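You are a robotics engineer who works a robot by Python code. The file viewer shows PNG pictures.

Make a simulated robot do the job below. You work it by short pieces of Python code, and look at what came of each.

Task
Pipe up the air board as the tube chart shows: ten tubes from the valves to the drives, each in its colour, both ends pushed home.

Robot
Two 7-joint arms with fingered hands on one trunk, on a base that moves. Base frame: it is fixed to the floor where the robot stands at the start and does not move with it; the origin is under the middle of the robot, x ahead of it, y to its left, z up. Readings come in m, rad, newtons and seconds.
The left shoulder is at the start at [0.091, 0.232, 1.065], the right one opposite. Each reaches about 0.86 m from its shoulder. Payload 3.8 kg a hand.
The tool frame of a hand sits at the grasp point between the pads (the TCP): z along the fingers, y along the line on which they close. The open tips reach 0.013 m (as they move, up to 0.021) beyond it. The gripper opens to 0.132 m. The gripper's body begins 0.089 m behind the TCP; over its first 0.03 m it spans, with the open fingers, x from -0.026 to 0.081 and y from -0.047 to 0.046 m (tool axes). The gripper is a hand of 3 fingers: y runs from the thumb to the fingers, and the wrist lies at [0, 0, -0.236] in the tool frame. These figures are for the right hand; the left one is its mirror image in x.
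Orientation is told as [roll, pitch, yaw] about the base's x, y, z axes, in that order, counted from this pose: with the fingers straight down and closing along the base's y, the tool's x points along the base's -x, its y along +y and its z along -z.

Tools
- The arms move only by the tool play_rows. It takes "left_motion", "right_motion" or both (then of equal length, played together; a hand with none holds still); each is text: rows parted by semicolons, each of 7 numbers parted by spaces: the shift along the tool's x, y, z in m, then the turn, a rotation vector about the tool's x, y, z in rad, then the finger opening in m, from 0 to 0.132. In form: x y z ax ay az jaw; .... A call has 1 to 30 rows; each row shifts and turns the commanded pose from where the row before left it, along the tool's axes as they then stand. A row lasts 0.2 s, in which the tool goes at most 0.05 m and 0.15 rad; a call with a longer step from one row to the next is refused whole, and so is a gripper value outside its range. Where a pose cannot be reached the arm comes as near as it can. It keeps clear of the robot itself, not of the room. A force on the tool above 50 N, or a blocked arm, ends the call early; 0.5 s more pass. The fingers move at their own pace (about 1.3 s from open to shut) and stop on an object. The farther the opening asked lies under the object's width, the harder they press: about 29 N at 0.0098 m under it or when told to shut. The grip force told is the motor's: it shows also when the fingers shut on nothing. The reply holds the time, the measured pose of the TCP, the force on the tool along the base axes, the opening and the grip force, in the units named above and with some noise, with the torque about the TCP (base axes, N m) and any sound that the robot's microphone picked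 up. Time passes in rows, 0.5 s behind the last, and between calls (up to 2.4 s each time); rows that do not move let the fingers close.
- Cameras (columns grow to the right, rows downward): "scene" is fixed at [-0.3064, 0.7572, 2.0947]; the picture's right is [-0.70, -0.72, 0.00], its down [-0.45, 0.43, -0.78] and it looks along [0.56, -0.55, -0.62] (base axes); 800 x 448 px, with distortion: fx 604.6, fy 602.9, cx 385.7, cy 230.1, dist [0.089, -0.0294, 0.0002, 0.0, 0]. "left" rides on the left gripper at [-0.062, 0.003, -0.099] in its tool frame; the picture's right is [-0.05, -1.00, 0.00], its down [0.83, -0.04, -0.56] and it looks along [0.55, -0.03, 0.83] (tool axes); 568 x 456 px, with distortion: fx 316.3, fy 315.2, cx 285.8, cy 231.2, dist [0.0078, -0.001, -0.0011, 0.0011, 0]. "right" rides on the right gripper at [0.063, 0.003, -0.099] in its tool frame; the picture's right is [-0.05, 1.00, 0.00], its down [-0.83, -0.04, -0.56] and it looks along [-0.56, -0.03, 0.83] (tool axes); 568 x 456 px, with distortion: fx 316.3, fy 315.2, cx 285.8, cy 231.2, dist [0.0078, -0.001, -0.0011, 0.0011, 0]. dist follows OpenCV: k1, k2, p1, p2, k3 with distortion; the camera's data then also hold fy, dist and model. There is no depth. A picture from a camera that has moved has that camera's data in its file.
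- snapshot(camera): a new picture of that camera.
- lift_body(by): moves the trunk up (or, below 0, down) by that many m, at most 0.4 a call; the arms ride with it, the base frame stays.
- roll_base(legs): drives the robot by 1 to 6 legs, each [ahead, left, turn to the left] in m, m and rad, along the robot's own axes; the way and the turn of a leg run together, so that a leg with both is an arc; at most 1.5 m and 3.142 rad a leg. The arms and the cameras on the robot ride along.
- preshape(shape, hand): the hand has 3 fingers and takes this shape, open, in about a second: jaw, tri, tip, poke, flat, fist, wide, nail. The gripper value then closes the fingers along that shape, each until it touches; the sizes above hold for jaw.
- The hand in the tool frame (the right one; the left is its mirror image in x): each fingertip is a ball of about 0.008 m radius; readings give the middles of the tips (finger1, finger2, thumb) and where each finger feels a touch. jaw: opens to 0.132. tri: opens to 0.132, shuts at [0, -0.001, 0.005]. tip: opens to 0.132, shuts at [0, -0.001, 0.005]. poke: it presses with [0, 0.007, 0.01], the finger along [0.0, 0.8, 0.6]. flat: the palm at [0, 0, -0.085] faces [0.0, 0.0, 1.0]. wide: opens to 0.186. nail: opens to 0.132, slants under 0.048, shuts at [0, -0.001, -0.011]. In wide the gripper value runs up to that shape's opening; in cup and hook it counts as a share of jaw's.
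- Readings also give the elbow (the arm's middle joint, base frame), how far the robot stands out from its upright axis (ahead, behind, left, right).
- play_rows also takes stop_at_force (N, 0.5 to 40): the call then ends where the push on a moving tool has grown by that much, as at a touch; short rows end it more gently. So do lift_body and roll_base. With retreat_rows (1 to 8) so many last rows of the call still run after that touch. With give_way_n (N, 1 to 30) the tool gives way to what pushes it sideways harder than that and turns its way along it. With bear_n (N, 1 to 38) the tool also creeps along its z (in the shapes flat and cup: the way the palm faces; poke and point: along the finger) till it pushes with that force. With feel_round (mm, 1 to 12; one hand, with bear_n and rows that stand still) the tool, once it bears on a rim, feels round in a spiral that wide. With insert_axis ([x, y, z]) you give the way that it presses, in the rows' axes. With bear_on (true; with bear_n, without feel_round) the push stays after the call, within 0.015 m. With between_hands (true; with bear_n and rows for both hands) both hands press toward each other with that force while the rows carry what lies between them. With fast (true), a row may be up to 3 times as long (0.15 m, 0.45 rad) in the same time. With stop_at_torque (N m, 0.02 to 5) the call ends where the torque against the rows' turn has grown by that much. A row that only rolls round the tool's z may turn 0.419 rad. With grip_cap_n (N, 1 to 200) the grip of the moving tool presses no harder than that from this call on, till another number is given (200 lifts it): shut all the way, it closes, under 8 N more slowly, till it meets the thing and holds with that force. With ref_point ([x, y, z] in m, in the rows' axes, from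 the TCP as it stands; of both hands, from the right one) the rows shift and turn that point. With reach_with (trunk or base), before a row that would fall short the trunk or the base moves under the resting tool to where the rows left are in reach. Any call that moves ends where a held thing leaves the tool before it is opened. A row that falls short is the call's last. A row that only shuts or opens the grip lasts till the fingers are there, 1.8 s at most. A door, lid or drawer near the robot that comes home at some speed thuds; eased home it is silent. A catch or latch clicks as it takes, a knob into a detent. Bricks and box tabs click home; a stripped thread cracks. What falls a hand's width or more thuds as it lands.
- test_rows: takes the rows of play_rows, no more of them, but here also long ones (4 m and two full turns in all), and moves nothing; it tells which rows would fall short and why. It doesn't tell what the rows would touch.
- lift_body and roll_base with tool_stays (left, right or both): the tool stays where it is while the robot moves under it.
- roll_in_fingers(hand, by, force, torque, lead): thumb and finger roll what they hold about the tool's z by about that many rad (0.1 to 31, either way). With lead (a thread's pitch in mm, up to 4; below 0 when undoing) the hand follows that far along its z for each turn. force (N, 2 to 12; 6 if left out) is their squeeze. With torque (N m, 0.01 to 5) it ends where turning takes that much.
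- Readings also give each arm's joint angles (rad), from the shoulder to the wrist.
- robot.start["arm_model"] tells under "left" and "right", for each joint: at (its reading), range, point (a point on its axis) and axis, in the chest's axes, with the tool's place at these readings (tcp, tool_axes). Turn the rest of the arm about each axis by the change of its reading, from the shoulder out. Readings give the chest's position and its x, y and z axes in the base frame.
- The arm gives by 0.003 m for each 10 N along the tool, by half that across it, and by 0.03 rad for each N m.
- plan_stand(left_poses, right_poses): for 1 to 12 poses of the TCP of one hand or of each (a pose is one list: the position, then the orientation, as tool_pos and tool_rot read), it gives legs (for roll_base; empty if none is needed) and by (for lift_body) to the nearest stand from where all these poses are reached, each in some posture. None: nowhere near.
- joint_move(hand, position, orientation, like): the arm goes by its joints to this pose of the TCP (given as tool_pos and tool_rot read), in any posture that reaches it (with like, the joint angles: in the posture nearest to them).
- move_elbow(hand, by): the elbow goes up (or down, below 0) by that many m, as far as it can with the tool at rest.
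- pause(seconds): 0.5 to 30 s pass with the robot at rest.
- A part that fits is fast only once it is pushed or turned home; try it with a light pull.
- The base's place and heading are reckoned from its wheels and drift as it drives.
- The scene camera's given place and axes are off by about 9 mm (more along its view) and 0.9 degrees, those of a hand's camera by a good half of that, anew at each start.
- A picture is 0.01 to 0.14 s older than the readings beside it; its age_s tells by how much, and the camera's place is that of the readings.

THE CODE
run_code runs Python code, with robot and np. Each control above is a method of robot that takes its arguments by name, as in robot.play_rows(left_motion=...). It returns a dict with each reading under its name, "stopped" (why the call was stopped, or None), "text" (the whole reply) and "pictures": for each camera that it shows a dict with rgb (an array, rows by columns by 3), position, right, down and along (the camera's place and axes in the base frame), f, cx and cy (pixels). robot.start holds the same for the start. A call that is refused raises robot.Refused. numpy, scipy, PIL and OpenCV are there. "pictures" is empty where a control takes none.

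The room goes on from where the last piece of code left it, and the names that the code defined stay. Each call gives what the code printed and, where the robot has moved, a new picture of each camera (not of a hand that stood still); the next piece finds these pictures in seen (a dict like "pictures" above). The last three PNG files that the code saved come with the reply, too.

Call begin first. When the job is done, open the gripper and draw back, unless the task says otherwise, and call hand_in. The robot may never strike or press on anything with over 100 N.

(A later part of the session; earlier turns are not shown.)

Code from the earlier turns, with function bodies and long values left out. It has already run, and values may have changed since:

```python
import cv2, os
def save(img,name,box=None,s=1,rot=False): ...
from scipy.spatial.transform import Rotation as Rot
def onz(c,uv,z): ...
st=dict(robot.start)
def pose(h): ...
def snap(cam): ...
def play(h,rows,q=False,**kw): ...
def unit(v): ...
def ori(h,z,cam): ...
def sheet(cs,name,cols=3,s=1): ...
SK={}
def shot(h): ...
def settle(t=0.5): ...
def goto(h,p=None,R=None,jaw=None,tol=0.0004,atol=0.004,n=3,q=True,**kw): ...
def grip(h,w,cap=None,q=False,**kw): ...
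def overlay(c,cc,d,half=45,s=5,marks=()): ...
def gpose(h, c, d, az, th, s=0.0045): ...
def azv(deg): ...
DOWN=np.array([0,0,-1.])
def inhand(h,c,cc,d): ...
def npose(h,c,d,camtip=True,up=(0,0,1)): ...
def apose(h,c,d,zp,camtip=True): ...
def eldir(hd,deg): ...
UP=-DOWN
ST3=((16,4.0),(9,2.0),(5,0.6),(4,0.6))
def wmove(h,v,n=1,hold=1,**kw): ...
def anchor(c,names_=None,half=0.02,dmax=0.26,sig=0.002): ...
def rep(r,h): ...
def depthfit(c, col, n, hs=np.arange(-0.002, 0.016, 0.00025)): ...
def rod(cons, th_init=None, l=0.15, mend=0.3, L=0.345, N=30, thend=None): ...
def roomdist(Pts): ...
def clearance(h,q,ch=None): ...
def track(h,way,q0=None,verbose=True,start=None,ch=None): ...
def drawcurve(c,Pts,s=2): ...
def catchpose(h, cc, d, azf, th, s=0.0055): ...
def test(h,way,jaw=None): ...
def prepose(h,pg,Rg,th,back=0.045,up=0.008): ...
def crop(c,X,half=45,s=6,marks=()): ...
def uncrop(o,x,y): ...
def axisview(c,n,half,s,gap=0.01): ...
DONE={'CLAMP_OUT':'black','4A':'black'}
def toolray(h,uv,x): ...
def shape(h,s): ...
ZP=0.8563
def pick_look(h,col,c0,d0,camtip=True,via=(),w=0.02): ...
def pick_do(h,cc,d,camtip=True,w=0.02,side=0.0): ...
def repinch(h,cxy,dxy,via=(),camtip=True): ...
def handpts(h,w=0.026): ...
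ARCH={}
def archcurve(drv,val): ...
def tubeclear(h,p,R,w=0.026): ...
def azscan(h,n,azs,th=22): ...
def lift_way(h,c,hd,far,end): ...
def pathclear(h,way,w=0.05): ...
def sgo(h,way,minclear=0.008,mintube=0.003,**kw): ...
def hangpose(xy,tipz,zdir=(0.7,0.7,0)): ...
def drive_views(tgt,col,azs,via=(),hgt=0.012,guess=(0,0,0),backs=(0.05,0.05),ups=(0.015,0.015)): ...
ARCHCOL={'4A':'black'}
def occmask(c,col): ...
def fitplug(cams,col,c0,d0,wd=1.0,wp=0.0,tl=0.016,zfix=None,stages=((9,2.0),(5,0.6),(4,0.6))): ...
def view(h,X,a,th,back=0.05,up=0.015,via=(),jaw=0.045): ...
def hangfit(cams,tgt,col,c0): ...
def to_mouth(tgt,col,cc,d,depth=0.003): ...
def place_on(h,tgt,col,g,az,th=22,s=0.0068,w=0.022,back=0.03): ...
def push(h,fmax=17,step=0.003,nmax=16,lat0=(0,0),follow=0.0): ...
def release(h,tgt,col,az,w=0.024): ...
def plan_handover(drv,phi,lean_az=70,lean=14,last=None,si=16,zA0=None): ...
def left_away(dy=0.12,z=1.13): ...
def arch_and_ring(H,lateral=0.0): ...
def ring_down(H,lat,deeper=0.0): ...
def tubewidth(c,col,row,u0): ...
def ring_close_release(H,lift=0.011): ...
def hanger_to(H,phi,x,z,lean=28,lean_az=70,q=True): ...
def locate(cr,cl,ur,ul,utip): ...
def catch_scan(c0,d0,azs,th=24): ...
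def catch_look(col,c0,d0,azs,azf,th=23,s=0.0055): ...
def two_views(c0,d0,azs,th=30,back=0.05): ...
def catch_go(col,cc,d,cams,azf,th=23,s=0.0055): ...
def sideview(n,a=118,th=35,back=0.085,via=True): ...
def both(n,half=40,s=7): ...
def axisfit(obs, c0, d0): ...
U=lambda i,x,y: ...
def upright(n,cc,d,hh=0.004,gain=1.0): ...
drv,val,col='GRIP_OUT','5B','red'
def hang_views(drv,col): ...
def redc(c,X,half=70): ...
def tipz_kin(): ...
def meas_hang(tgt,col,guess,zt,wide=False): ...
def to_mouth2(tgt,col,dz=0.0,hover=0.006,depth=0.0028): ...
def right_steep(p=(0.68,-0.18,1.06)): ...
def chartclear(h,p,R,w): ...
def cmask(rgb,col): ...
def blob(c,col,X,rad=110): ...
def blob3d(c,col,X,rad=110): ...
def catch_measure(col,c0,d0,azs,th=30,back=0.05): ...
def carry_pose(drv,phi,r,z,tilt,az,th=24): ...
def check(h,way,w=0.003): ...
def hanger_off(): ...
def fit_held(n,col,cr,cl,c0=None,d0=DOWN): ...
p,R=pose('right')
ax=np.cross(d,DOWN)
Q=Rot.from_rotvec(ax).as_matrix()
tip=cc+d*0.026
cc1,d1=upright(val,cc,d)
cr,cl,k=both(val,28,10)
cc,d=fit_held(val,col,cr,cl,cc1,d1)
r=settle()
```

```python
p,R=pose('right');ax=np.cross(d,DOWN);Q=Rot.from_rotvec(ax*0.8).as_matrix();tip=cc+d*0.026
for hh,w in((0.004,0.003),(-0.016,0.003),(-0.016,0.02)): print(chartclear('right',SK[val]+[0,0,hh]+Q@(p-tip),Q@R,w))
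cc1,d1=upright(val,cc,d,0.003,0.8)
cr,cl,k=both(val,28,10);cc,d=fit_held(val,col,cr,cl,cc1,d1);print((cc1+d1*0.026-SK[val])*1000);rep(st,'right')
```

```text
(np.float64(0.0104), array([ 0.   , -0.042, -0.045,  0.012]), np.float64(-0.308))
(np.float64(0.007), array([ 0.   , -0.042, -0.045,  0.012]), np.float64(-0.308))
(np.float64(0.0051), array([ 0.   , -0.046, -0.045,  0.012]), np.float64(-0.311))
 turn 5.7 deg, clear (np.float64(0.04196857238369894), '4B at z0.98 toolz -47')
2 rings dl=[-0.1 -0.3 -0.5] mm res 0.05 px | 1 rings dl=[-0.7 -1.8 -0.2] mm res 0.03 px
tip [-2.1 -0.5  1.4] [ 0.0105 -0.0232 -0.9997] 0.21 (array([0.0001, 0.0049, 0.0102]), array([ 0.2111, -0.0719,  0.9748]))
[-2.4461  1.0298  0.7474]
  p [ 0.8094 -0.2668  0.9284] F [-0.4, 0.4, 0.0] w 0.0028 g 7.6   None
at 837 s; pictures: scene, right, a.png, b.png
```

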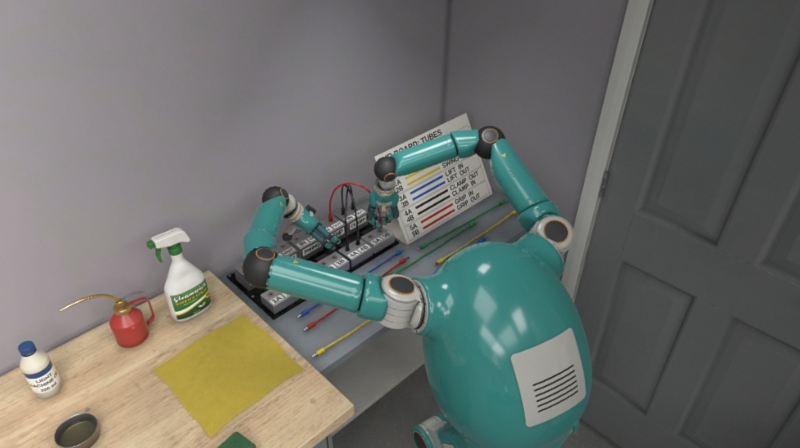

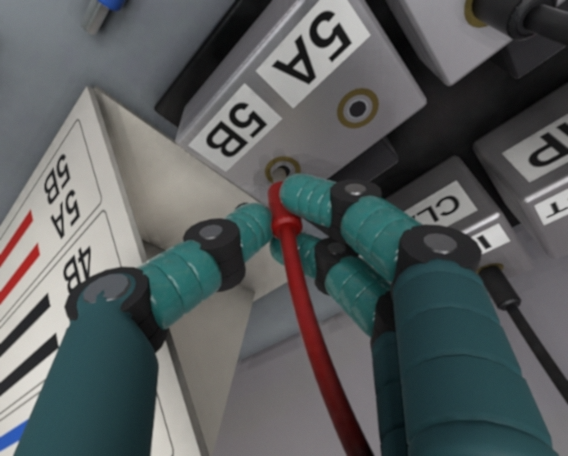

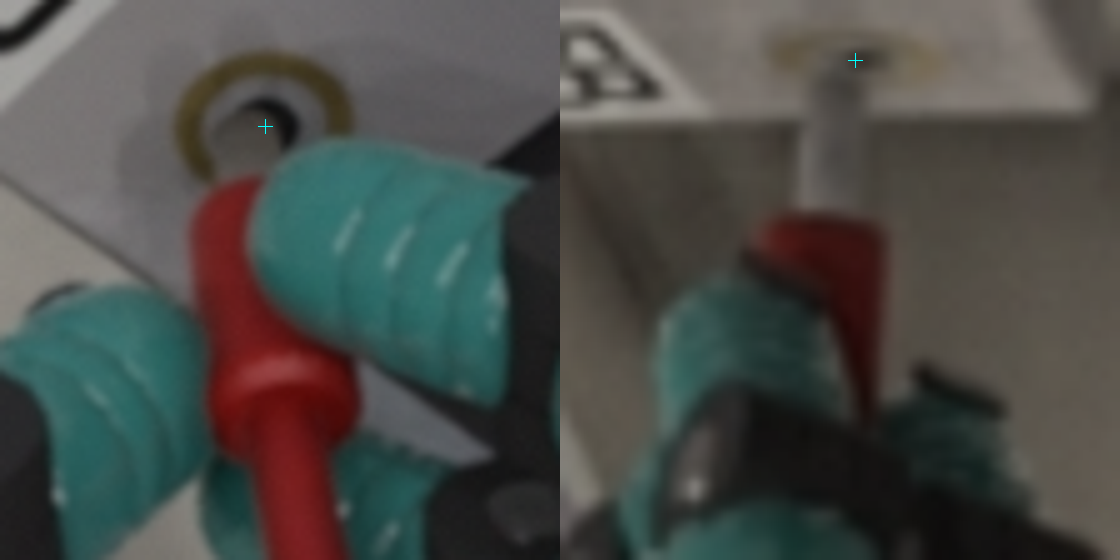

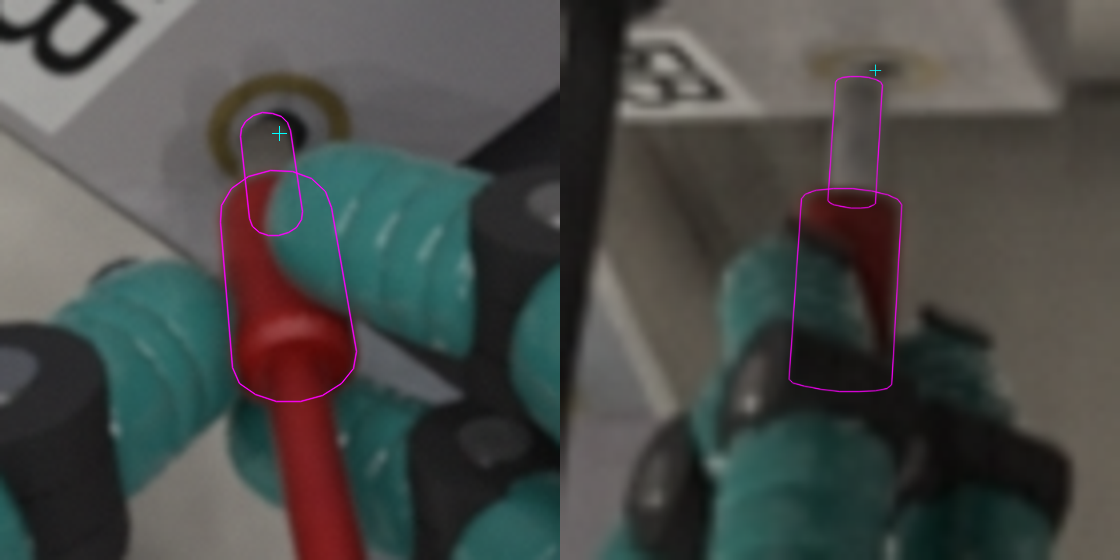

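```python
def trim(n,col,cc,d,tol=0.0013,half=28,s=10):
    for i in range(3):
        e=cc+d*0.026-SK[n]
        if np.linalg.norm(e[:2])<tol: break
        p0=pose('right')[0];wmove('right',[-e[0],-e[1],0.002-e[2]],1,3);settle(0.5);mv=pose('right')[0]-p0
        cl=anchor(shot('left'));cr=anchor(shot('right'));cc,d=fit_held(n,col,cr,cl,cc+mv,d)
    return cc,d
cc,d=trim(val,col,cc,d)
e=cc+d*0.026-SK[val]
if np.linalg.norm(e[:2])<0.0018:
    sn=push('right',lat0=-e[:2]*0.7);cr,cl,k=both(val,28,10)
```

```text
tip [-0.5 -0.7  0.1] [ 0.007  -0.0225 -0.9997] 0.24 (array([0.001 , 0.0049, 0.01  ]), array([ 0.2141, -0.0737,  0.974 ]))
 push -3:-0N, -5:2N, -5:4N, -8:5N, -10:7N, -12:10N, -13:13N, -15:15N, -18:16N, -19:17N, -22:17N, -23:21N | side [ 0.6 -1.2] w 4.5
2 rings dl=[-0.  -0.2 -0.4] mm res 0.06 px | 1 rings dl=[-0.4 -1.6 -0.1] mm res 0.02 px
at 853 s; pictures: scene, right, b.png, a.png
```

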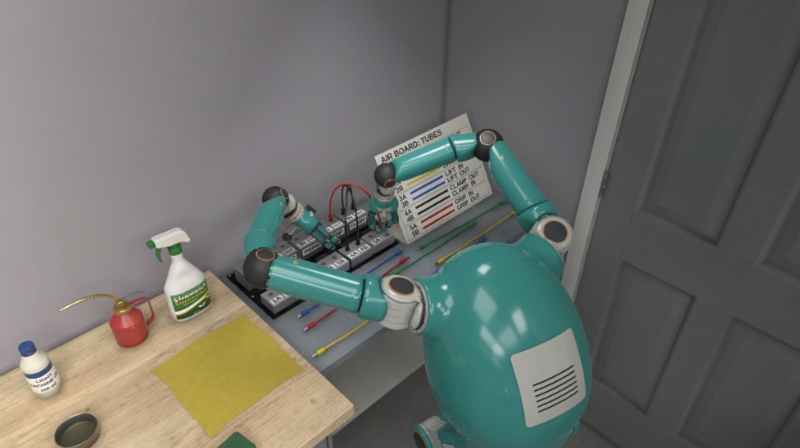

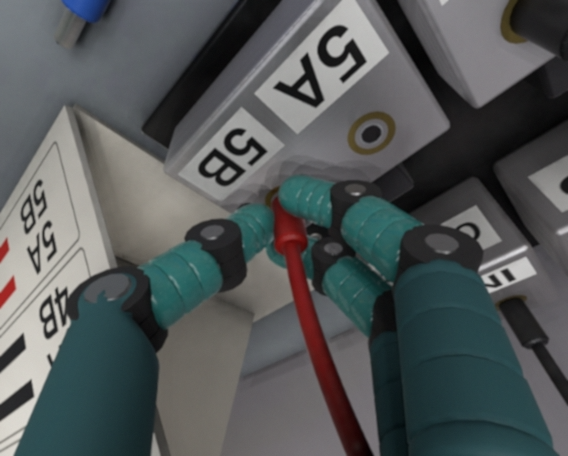

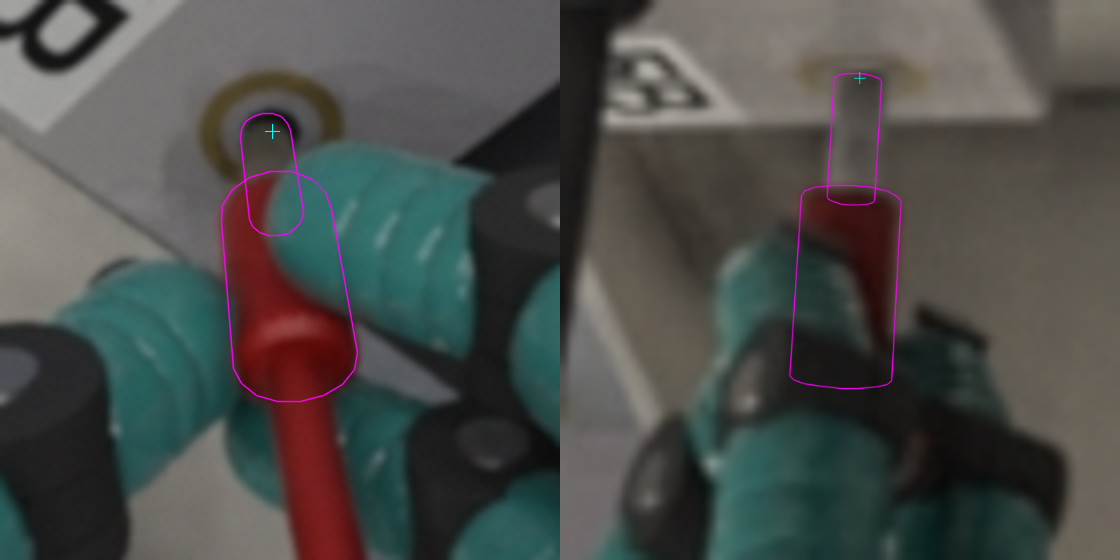

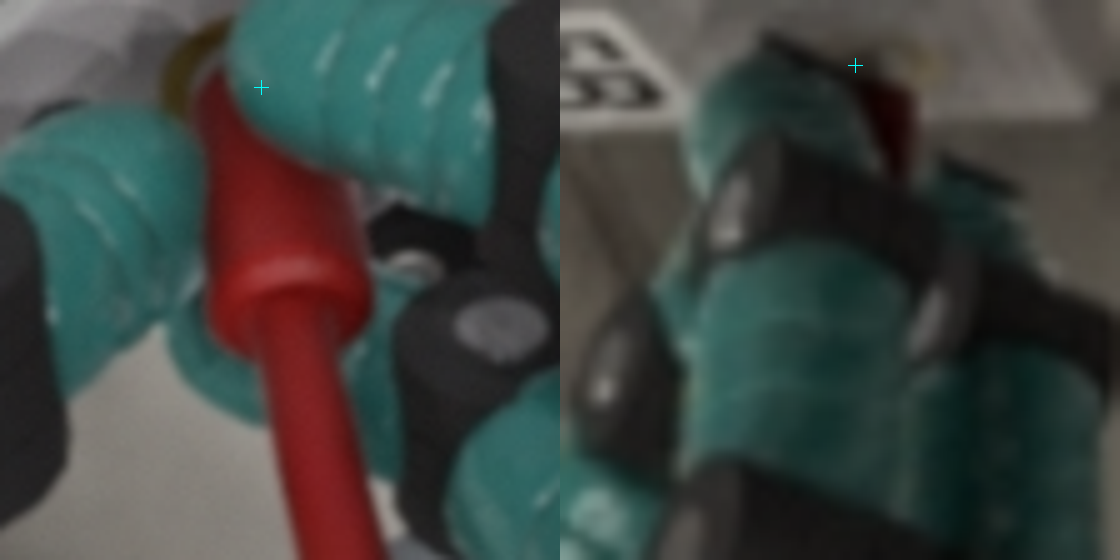

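```python
rep(st,'right')
grip('right',0.016,q=True);settle()
wmove('right',[0,0,0.008],2,2);settle()
cr,cl,k=both(val,28,10);print(depthfit(cr,col,val),depthfit(cl,col,val));cc,d=fit_held(val,col,cr,cl,SK[val]+[0,0,0.014])
```

```text
p [ 0.8127 -0.2684  0.9066] F [0.8, 0.2, 1.3] w 0.0033 g 7.9   None
2 rings dl=[-0.1 -0.3 -0.4] mm res 0.06 px | 1 rings dl=[ 0.4 -1.   0.4] mm res 0.01 px
(np.float64(2.7977580736697796), array([ 0.8168, -0.2657,  0.9049]), array([-0.0225, -0.0159, -0.9996])) (np.float64(1.560078942858734), array([ 0.8156, -0.2661,  0.9037]), array([ 0.0435,  0.005 , -0.999 ]))
tip [ -0.9   0.1 -11.6] [-0.0317 -0.0157 -0.9994] 0.23 (array([0.0021, 0.0046, 0.0095]), array([ 0.2495, -0.0947,  0.9637]))
at 856 s; pictures: scene, right, a.png, b.png
```

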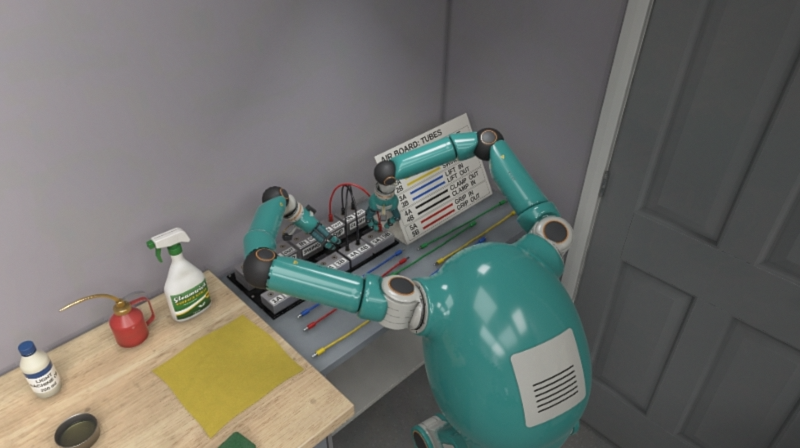

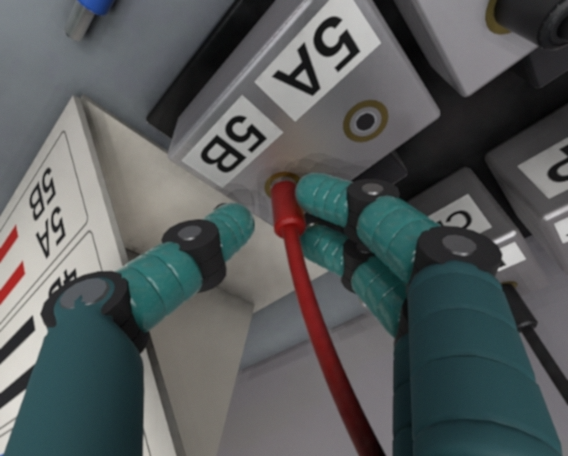

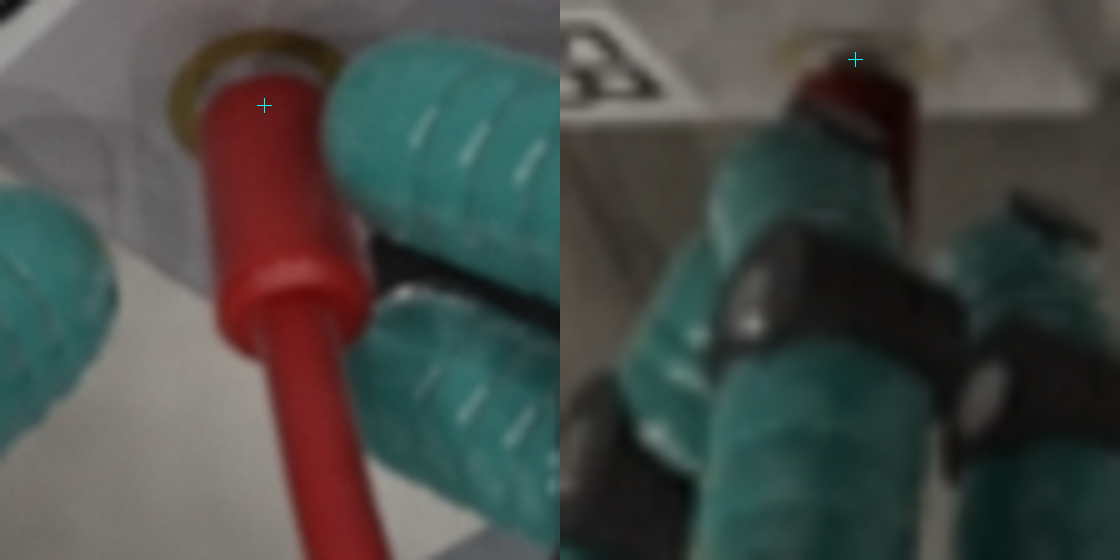

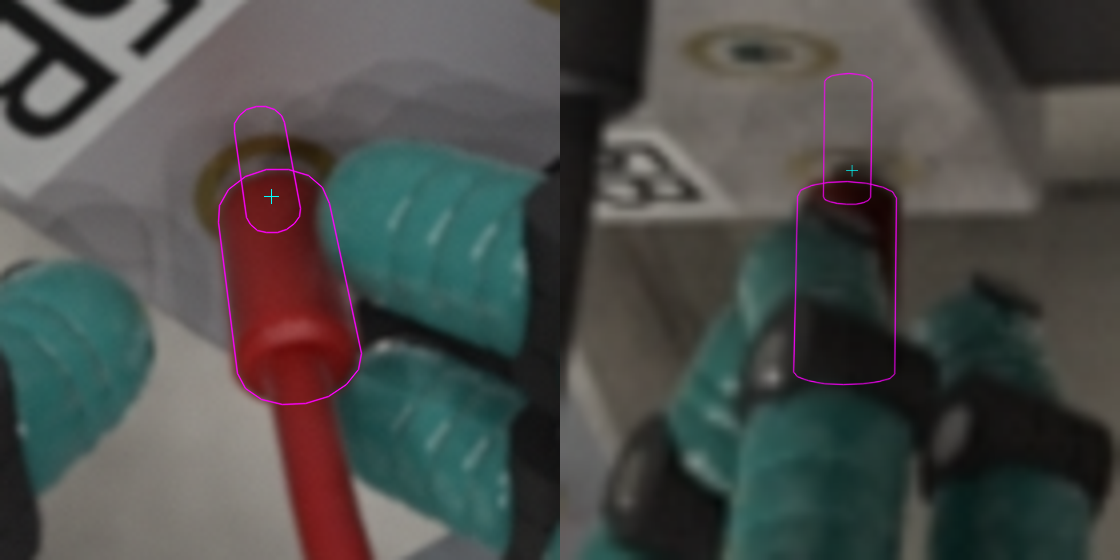

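```python
pg,Rg=gpose('right',SK[val]+[0,0,0.0142],DOWN,azv(138),np.radians(20),0.008);print(chartclear('right',pg,Rg,0.016))
im,g=place_on('right',val,col,3.2,138,th=20,s=0.008,w=0.016,back=0.004)
r=grip('right',0.001,cap=12,q=True);r=grip('right',0.001,q=True);rep(r,'right');print(r['right_fingertips'])
sn=push('right',fmax=21,nmax=11);cr,cl,k=both(val,28,10)
```

```text
(np.float64(0.014), array([ 0.   , -0.045, -0.045,  0.012]), np.float64(-0.302))
 hand error [ 0.1 -1.5  0.2] gap 2.7 [-0.0304 -0.0008 -0.9995] 1 rings dl=[-1.5 -2.  -0.5] mm res 0.03 px
  p [ 0.815  -0.2669  0.9181] F [-0.14, -0.63, 0.28] w 0.0018 g 8.6   [[0.0068, 0.0067, 0.0068], [-0.0051, 0.0041, 0.0047], [0.0013, -0.0031, 0.0029]]
[[0.0119, 0.0098, 0.0052], [-0.0115, 0.0045, 0.0035], [-0.0008, -0.0096, 0.0047]]
 push -0:3N, 0:7N, -2:12N, -5:14N snap, -6:17N, -6:21N | side [-1.5 -1.7] w 3.7
2 rings dl=[-0.1 -0.3 -0.4] mm res 0.06 px | 1 rings dl=[-1.  -0.7 -0.6] mm res 0.02 px
at 870 s; pictures: scene, right, a.png
```

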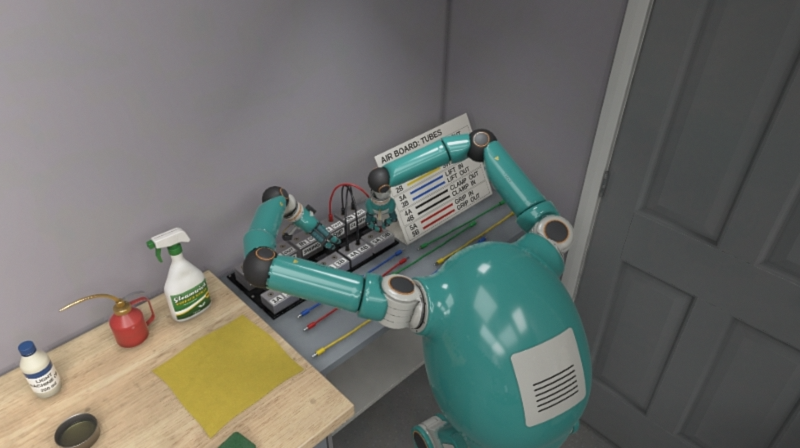

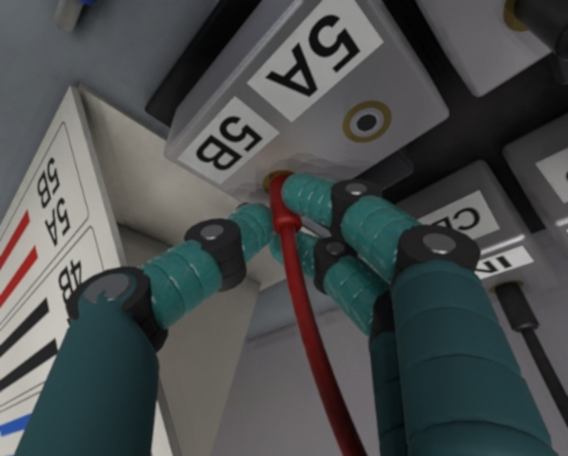

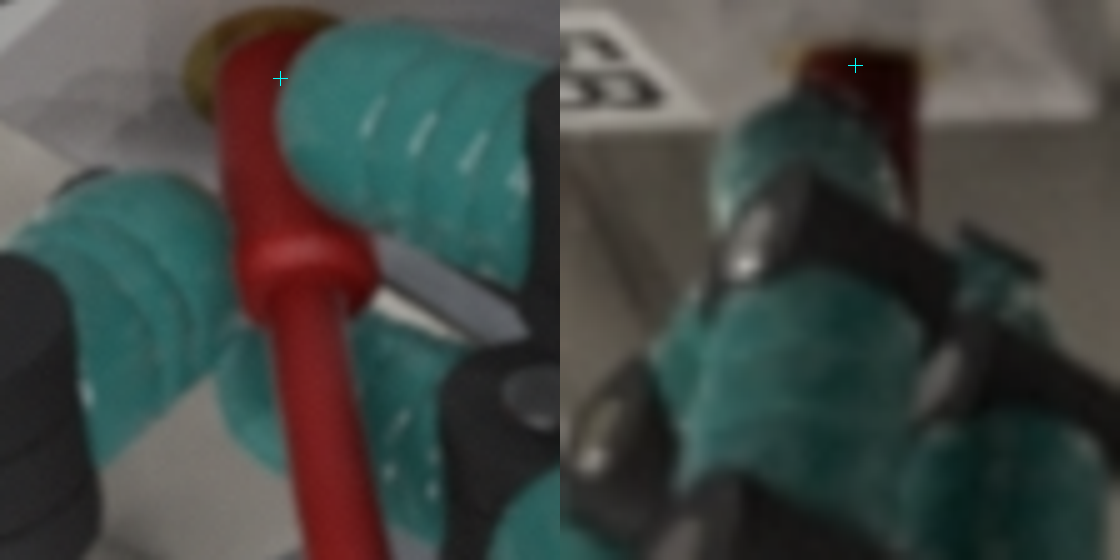

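```python
im,g=release('right',val,col,138,w=0.02);save(im,'b.png')
DONE[val]=col;ARCH[val]=archcurve(drv,val);ARCHCOL[val]=col
p,R=pose('right');sgo('right',[(p+[-0.04,0.01,0.015],R),(np.array([0.68,-0.2,1.03]),ori('right',[0.25,0,-1],azv(165)))],jaw=0.03)
p,R=pose('left');sgo('left',[(p+[0.0,0.08,0.06],R),(np.array([0.82,0.15,1.12]),ori('left',[0.15,-0.3,-1],[-0.3,1,0]))],jaw=0.06)
cr=shot('right');cl=shot('left');Wall=np.vstack(list(ARCH.values()));save(np.hstack([drawcurve(cr,Wall,1),drawcurve(cl,Wall,1)]),'a.png')
```

```text
final gap -0.4 [-0.0884 -0.0053 -0.9961] 0 rings dl=[0. 0. 0.] mm res 0.00 px
at 877 s; pictures: scene, right, left, b.png, a.png
```

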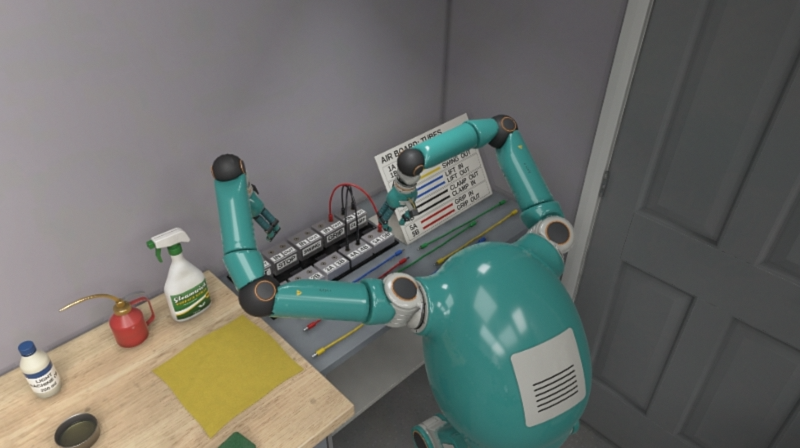

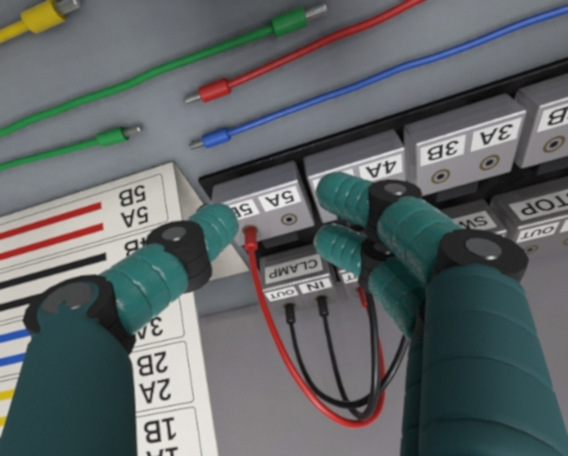

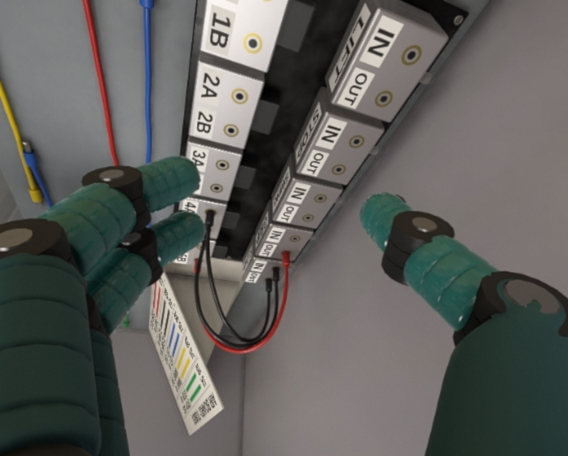

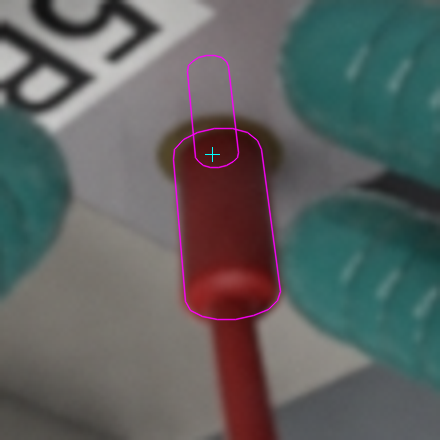

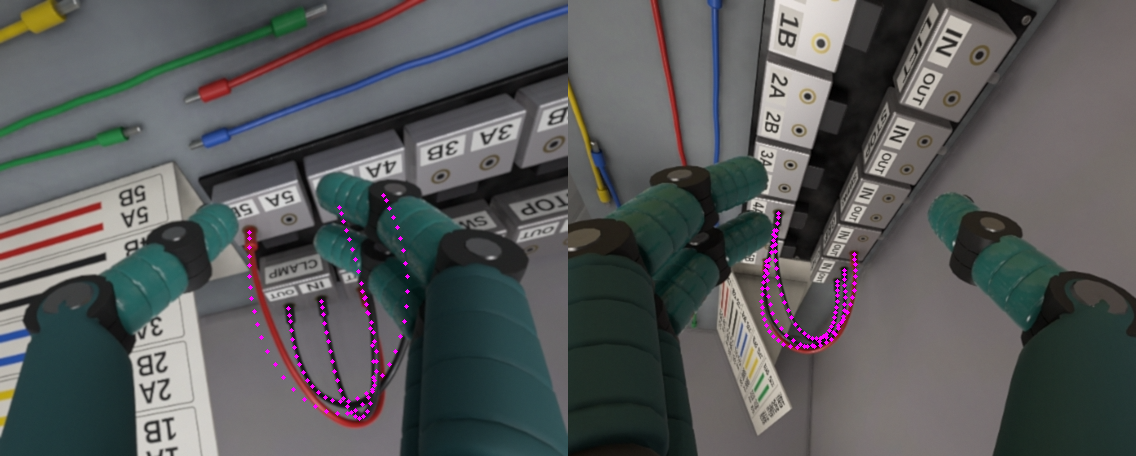

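```python
drv,val,col='GRIP_IN','5A','red'
print({k:v for k,v in st.items() if any(s in k for s in('base','stand','chest','trunk','body','out'))})
pg,Rg=npose('right',np.array([0.68,0.132,ZP]),np.array([0,1.,0]))
w=[(pg+[0,0,0.08],Rg),(pg,Rg)];track('right',w);print(test('right',w,0.03))
pg,Rg=npose('right',np.array([0.688,-0.241,ZP]),np.array([0,-1.,0]))
w=[(pg+[0,0,0.08],Rg),(pg,Rg)];track('right',w);print(test('right',w,0.03))
```

```text
{'trunk travel left (down, up)': [-0.351, 0.13], 'stands out': [0.506, 0.28, 0.596, 0.31], 'chest position': [0.3276, -0.1784, 1.051], 'chest axes': [[0.8487, -0.2115, -0.4848], [0.2419, 0.9703, 0.0], [0.4704, -0.1173, 0.8746]]}
track right margin 0.00 err 0.1067 clear 0.086 hand-valves [ 2.5  -0.4  -1.23  0.35  1.72 -1.56  1.16] [ 0.54 -0.19  1.1 ]
right hand would fall short: row 1, 2 (row 1: joint 2 at its end (1 is at the shoulder); short by 0.059 m and 0.209 rad; no clear posture reaches the last pose from here; it does with the base 0.071 m ahead and 0.071 to the left; it does with the tool turned b
track right margin 0.38 err 0.0000 clear 0.057 hand-shelf [ 2.16  0.69 -1.41  1.9   1.7  -1.47 -1.71] [ 0.62 -0.53  1.11]
every row is in reach
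at 877 s; pictures: scene
```

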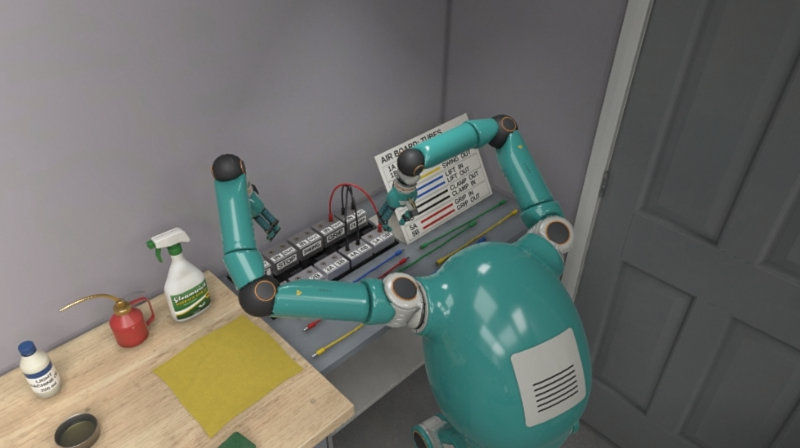

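```python
cc,d=pick_look('right',col,[0.688,-0.241],[0,-1],via=[(np.array([0.66,-0.22,0.99]),ori('right',DOWN,azv(215)))])
```

```text
plug [ 0.6883 -0.2395  0.8563] [ 0.6892 -0.2427  0.8563] [ 0.0185 -0.9998  0.    ] 0.07 0.10
at 885 s; pictures: scene, right, a.png
```

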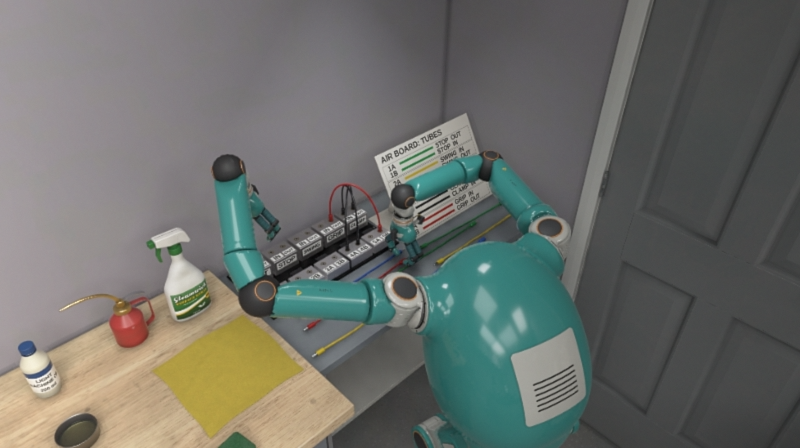

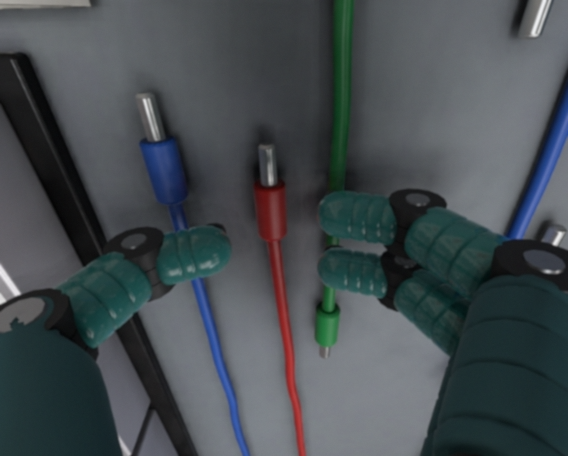

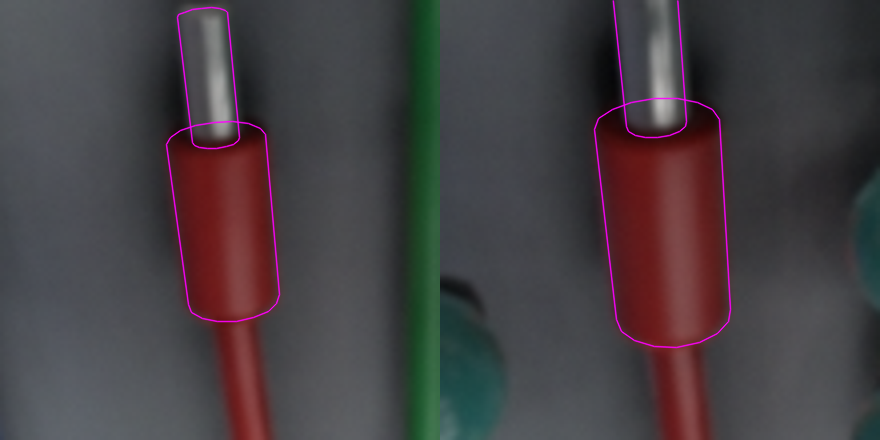

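```python
pick_do('right',cc,d,w=0.017,side=-0.0025)
```

```text
down [ 0.6911 -0.2424  0.8511] [0.3808 0.2955 6.3266] [-0.9, -0.8, 3.0]
  p [ 0.6892 -0.2445  0.874 ] F [0.03, -0.42, -0.49] w 0.0049 g 6.3   [[0.0095, 0.0038, -0.0059], [-0.0105, 0.0041, -0.0063], [0.001, -0.006, -0.006]]
   tips [[0.0118, 0.0096, -0.01], [-0.0124, 0.0099, -0.0116], [-0.0001, -0.0133, -0.0113]]
at 895 s; pictures: scene, right, b.png
```

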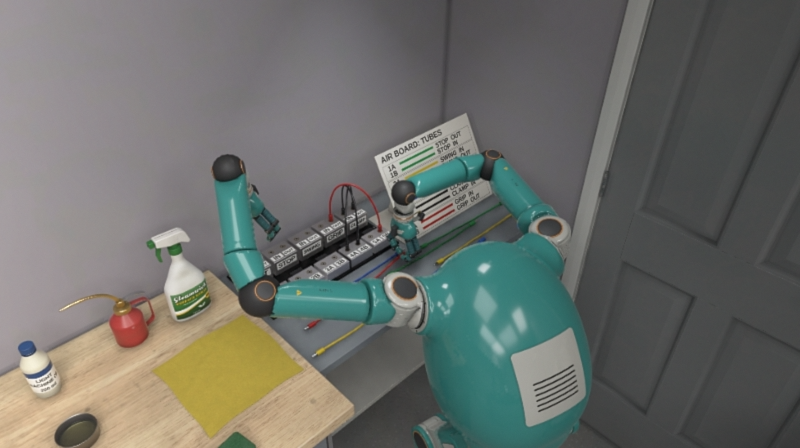

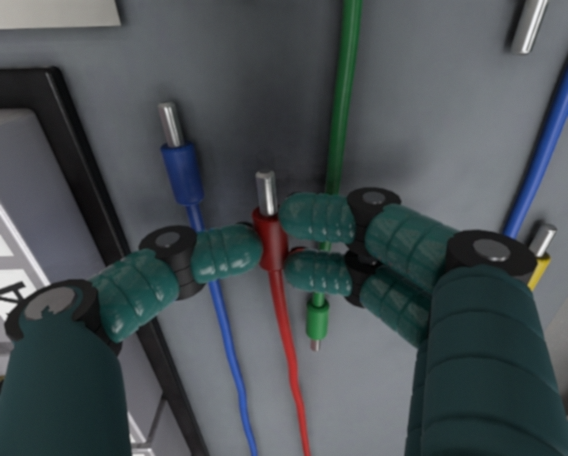

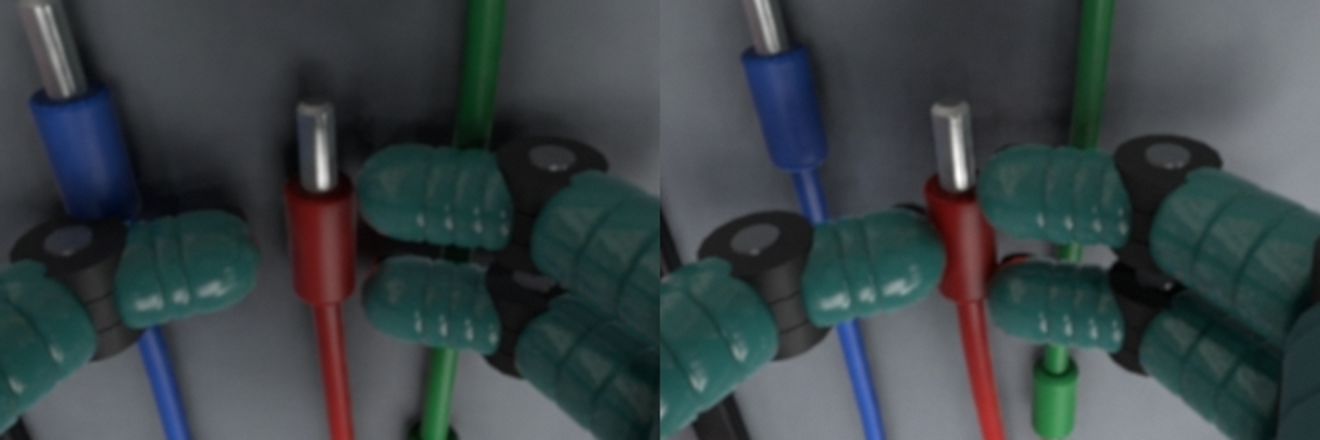

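```python
repinch('right',[0.627,-0.232],[-0.08,-1])
```

```text
down [ 0.6262 -0.2319  0.8471] [-0.6, -0.4, 3.5]
  p [ 0.6251 -0.2324  0.8688] F [0.08, -0.17, -0.08] w 0.0080 g 9.0   [[0.01, 0.0062, -0.0098], [-0.0114, 0.0055, -0.0098], [-0.0006, -0.0065, -0.0112]]
   tips [[0.0125, 0.0126, -0.0114], [-0.0118, 0.0117, -0.0111], [-0.0001, -0.013, -0.013]]
at 906 s; pictures: scene, right, b.png
```

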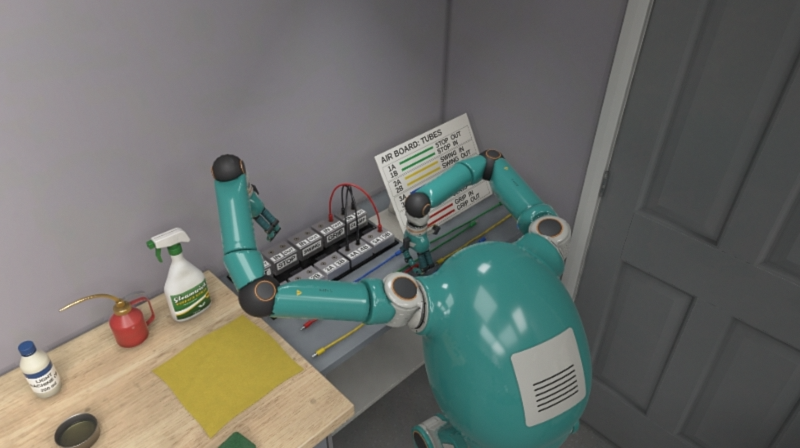

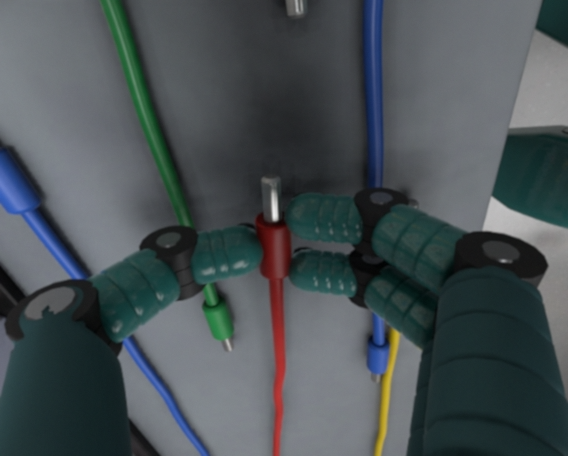

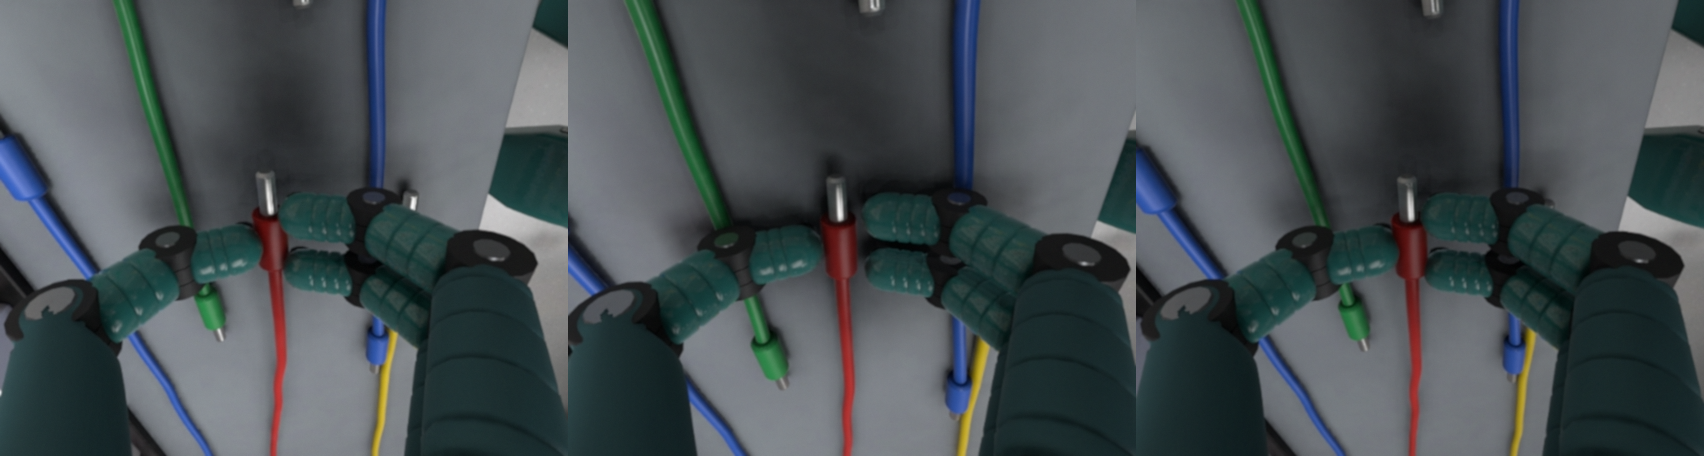

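```python
def lift_way_r(c,hd,end):
    c=np.array(c,float);hd=unit(np.r_[hd[:2],0]);end=np.array(end,float);W=[]
    for back,z,e,zp,f in [(0.02,0.97,22,(0.25,-0.2,-1),0.15),(0.075,1.08,45,(0.8,-0.3,-0.7),0.5),(0.15,1.19,70,(1,0.1,-0.2),0.85)]:
        q=c-hd*back;q[2]=z;q[:2]+=(end[:2]-(c-hd*0.19)[:2])*f;W.append(apose('right',q,eldir(hd,e),zp))
    W.append(apose('right',[end[0],end[1],1.29],UP,(0.85,0.5,0)));W.append(apose('right',end,UP,(0.7,0.7,0)));return W
way=lift_way_r([0.625,-0.232,ZP],np.array([-0.08,-1,0]),[0.70,-0.045,1.35]);check('right',way,0.008)
```

```text
track right margin 0.00 err 0.0419 clear 0.103 hand-shelf [ 2.97  0.82 -1.5   1.88  0.9  -0.62 -3.  ] [ 0.49 -0.5   1.33]
 chart (np.float64(0.1129),) tubes (np.float64(0.13681079584737188), '5B at z0.93 toolz -45') right hand would fall short: row 5 (row 5: joint 1, 7 at its end (1 is at the shoulder); short by 0.022 m and 0.087 rad; another posture of the arm reaches the last pose; with reach_with the robot loo
at 906 s; pictures: scene
```

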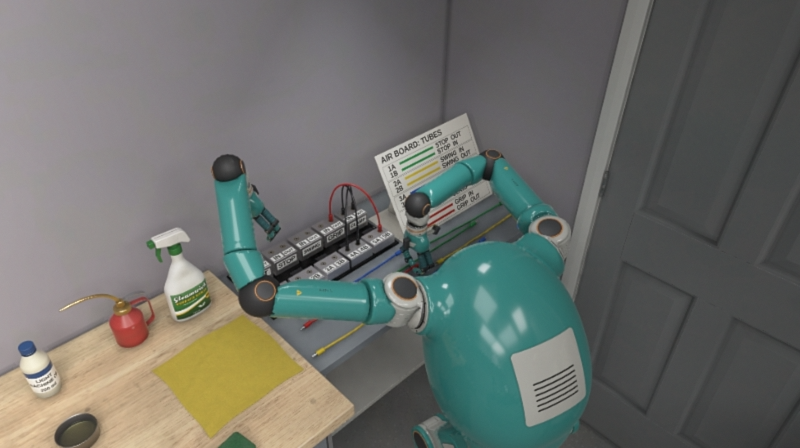

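```python
def lay(h,cxy,dxy,zl=0.02,camtip=True,via=()):
    pg,Rg=npose(h,np.r_[cxy,ZP],np.r_[dxy,0],camtip)
    sgo(h,list(via)+[(pg+[0,0,zl],Rg)],dp=0.015);goto(h,pg+[0,0,0.0085],Rg,dp=0.006,n=1)
    play(h,[[0,0,0,0,0,0,w] for w in (0.012,0.016,0.02,0.02)],q=True);wmove(h,[0,0,0.07],4,1)
lay('right',[0.636,-0.36],[0,-1])
a=snap('right')
sgo('right',[(np.array([0.66,-0.2,0.99]),ori('right',DOWN,azv(190))),(np.array([0.655,-0.06,0.98]),ori('right',DOWN,azv(110)))],jaw=0.04);settle()
c=shot('right');print(blob(c,col,np.array([0.66,0.005,ZP])));u,_=blob(c,col,np.array([0.66,0.005,ZP]));X=onz(c,u,ZP);print(X);sheet([a,c],'a.png',2)
```

```text
(array([325.3644,  27.9153]), np.float32(10.7876))
[0.6619 0.0071 0.8563]
at 918 s; pictures: scene, right, a.png
```

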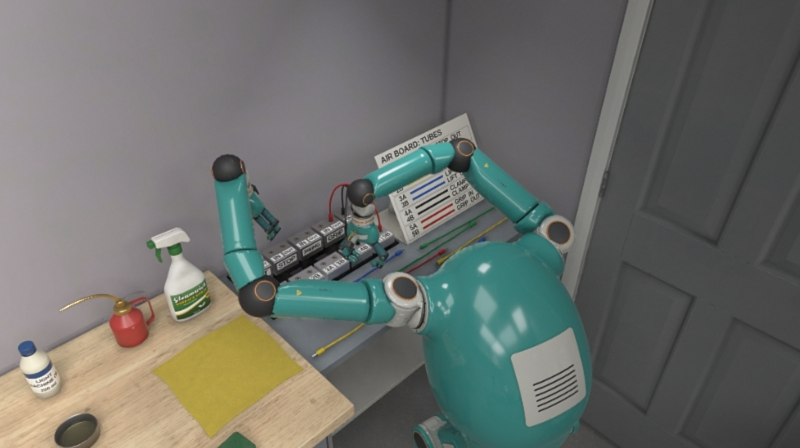

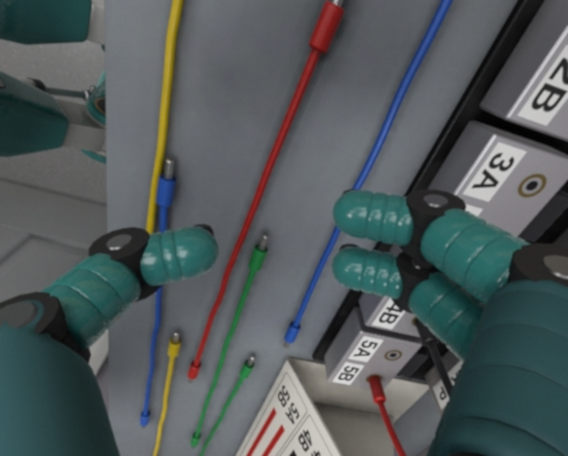

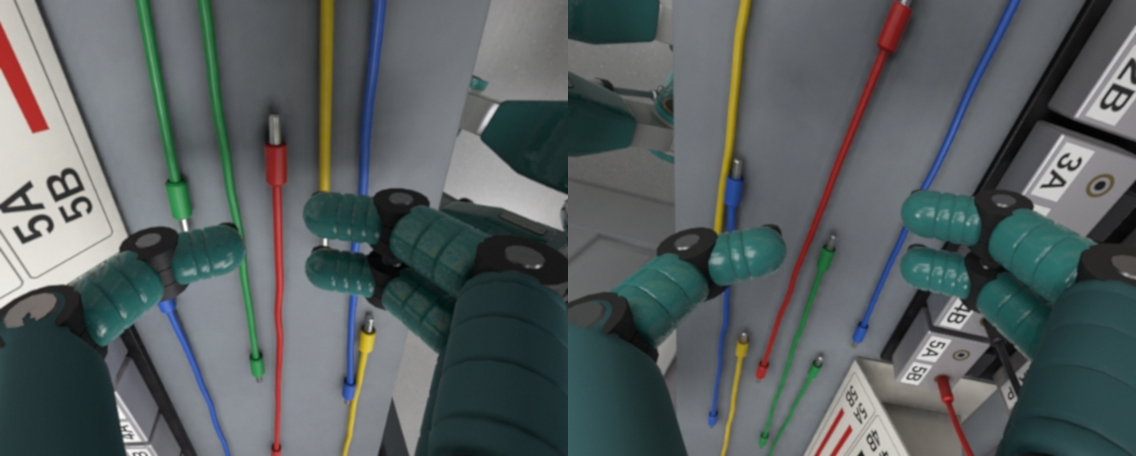

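```python
cc,d=pick_look('right',col,X,[0.05,1])
pick_do('right',cc,d,w=0.02,side=0)
```

```text
plug [0.661  0.0065 0.8563] [0.6621 0.0065 0.8564] [ 0.0994  0.995  -0.    ] 0.05 0.06
down [0.6635 0.0072 0.8474] [0.4406 0.7707 2.5131] [0.5, -0.3, 4.3]
  p [0.6641 0.0059 0.8693] F [-0.08, 0.0, -0.23] w 0.0077 g 9.2   [[0.0113, 0.0056, -0.0107], [-0.0115, 0.0046, -0.0107], [0.0001, -0.0073, -0.0098]]
   tips [[0.012, 0.0113, -0.0112], [-0.0114, 0.0103, -0.0117], [-0.0009, -0.0126, -0.0124]]
at 932 s; pictures: scene, right, a.png, b.png
```

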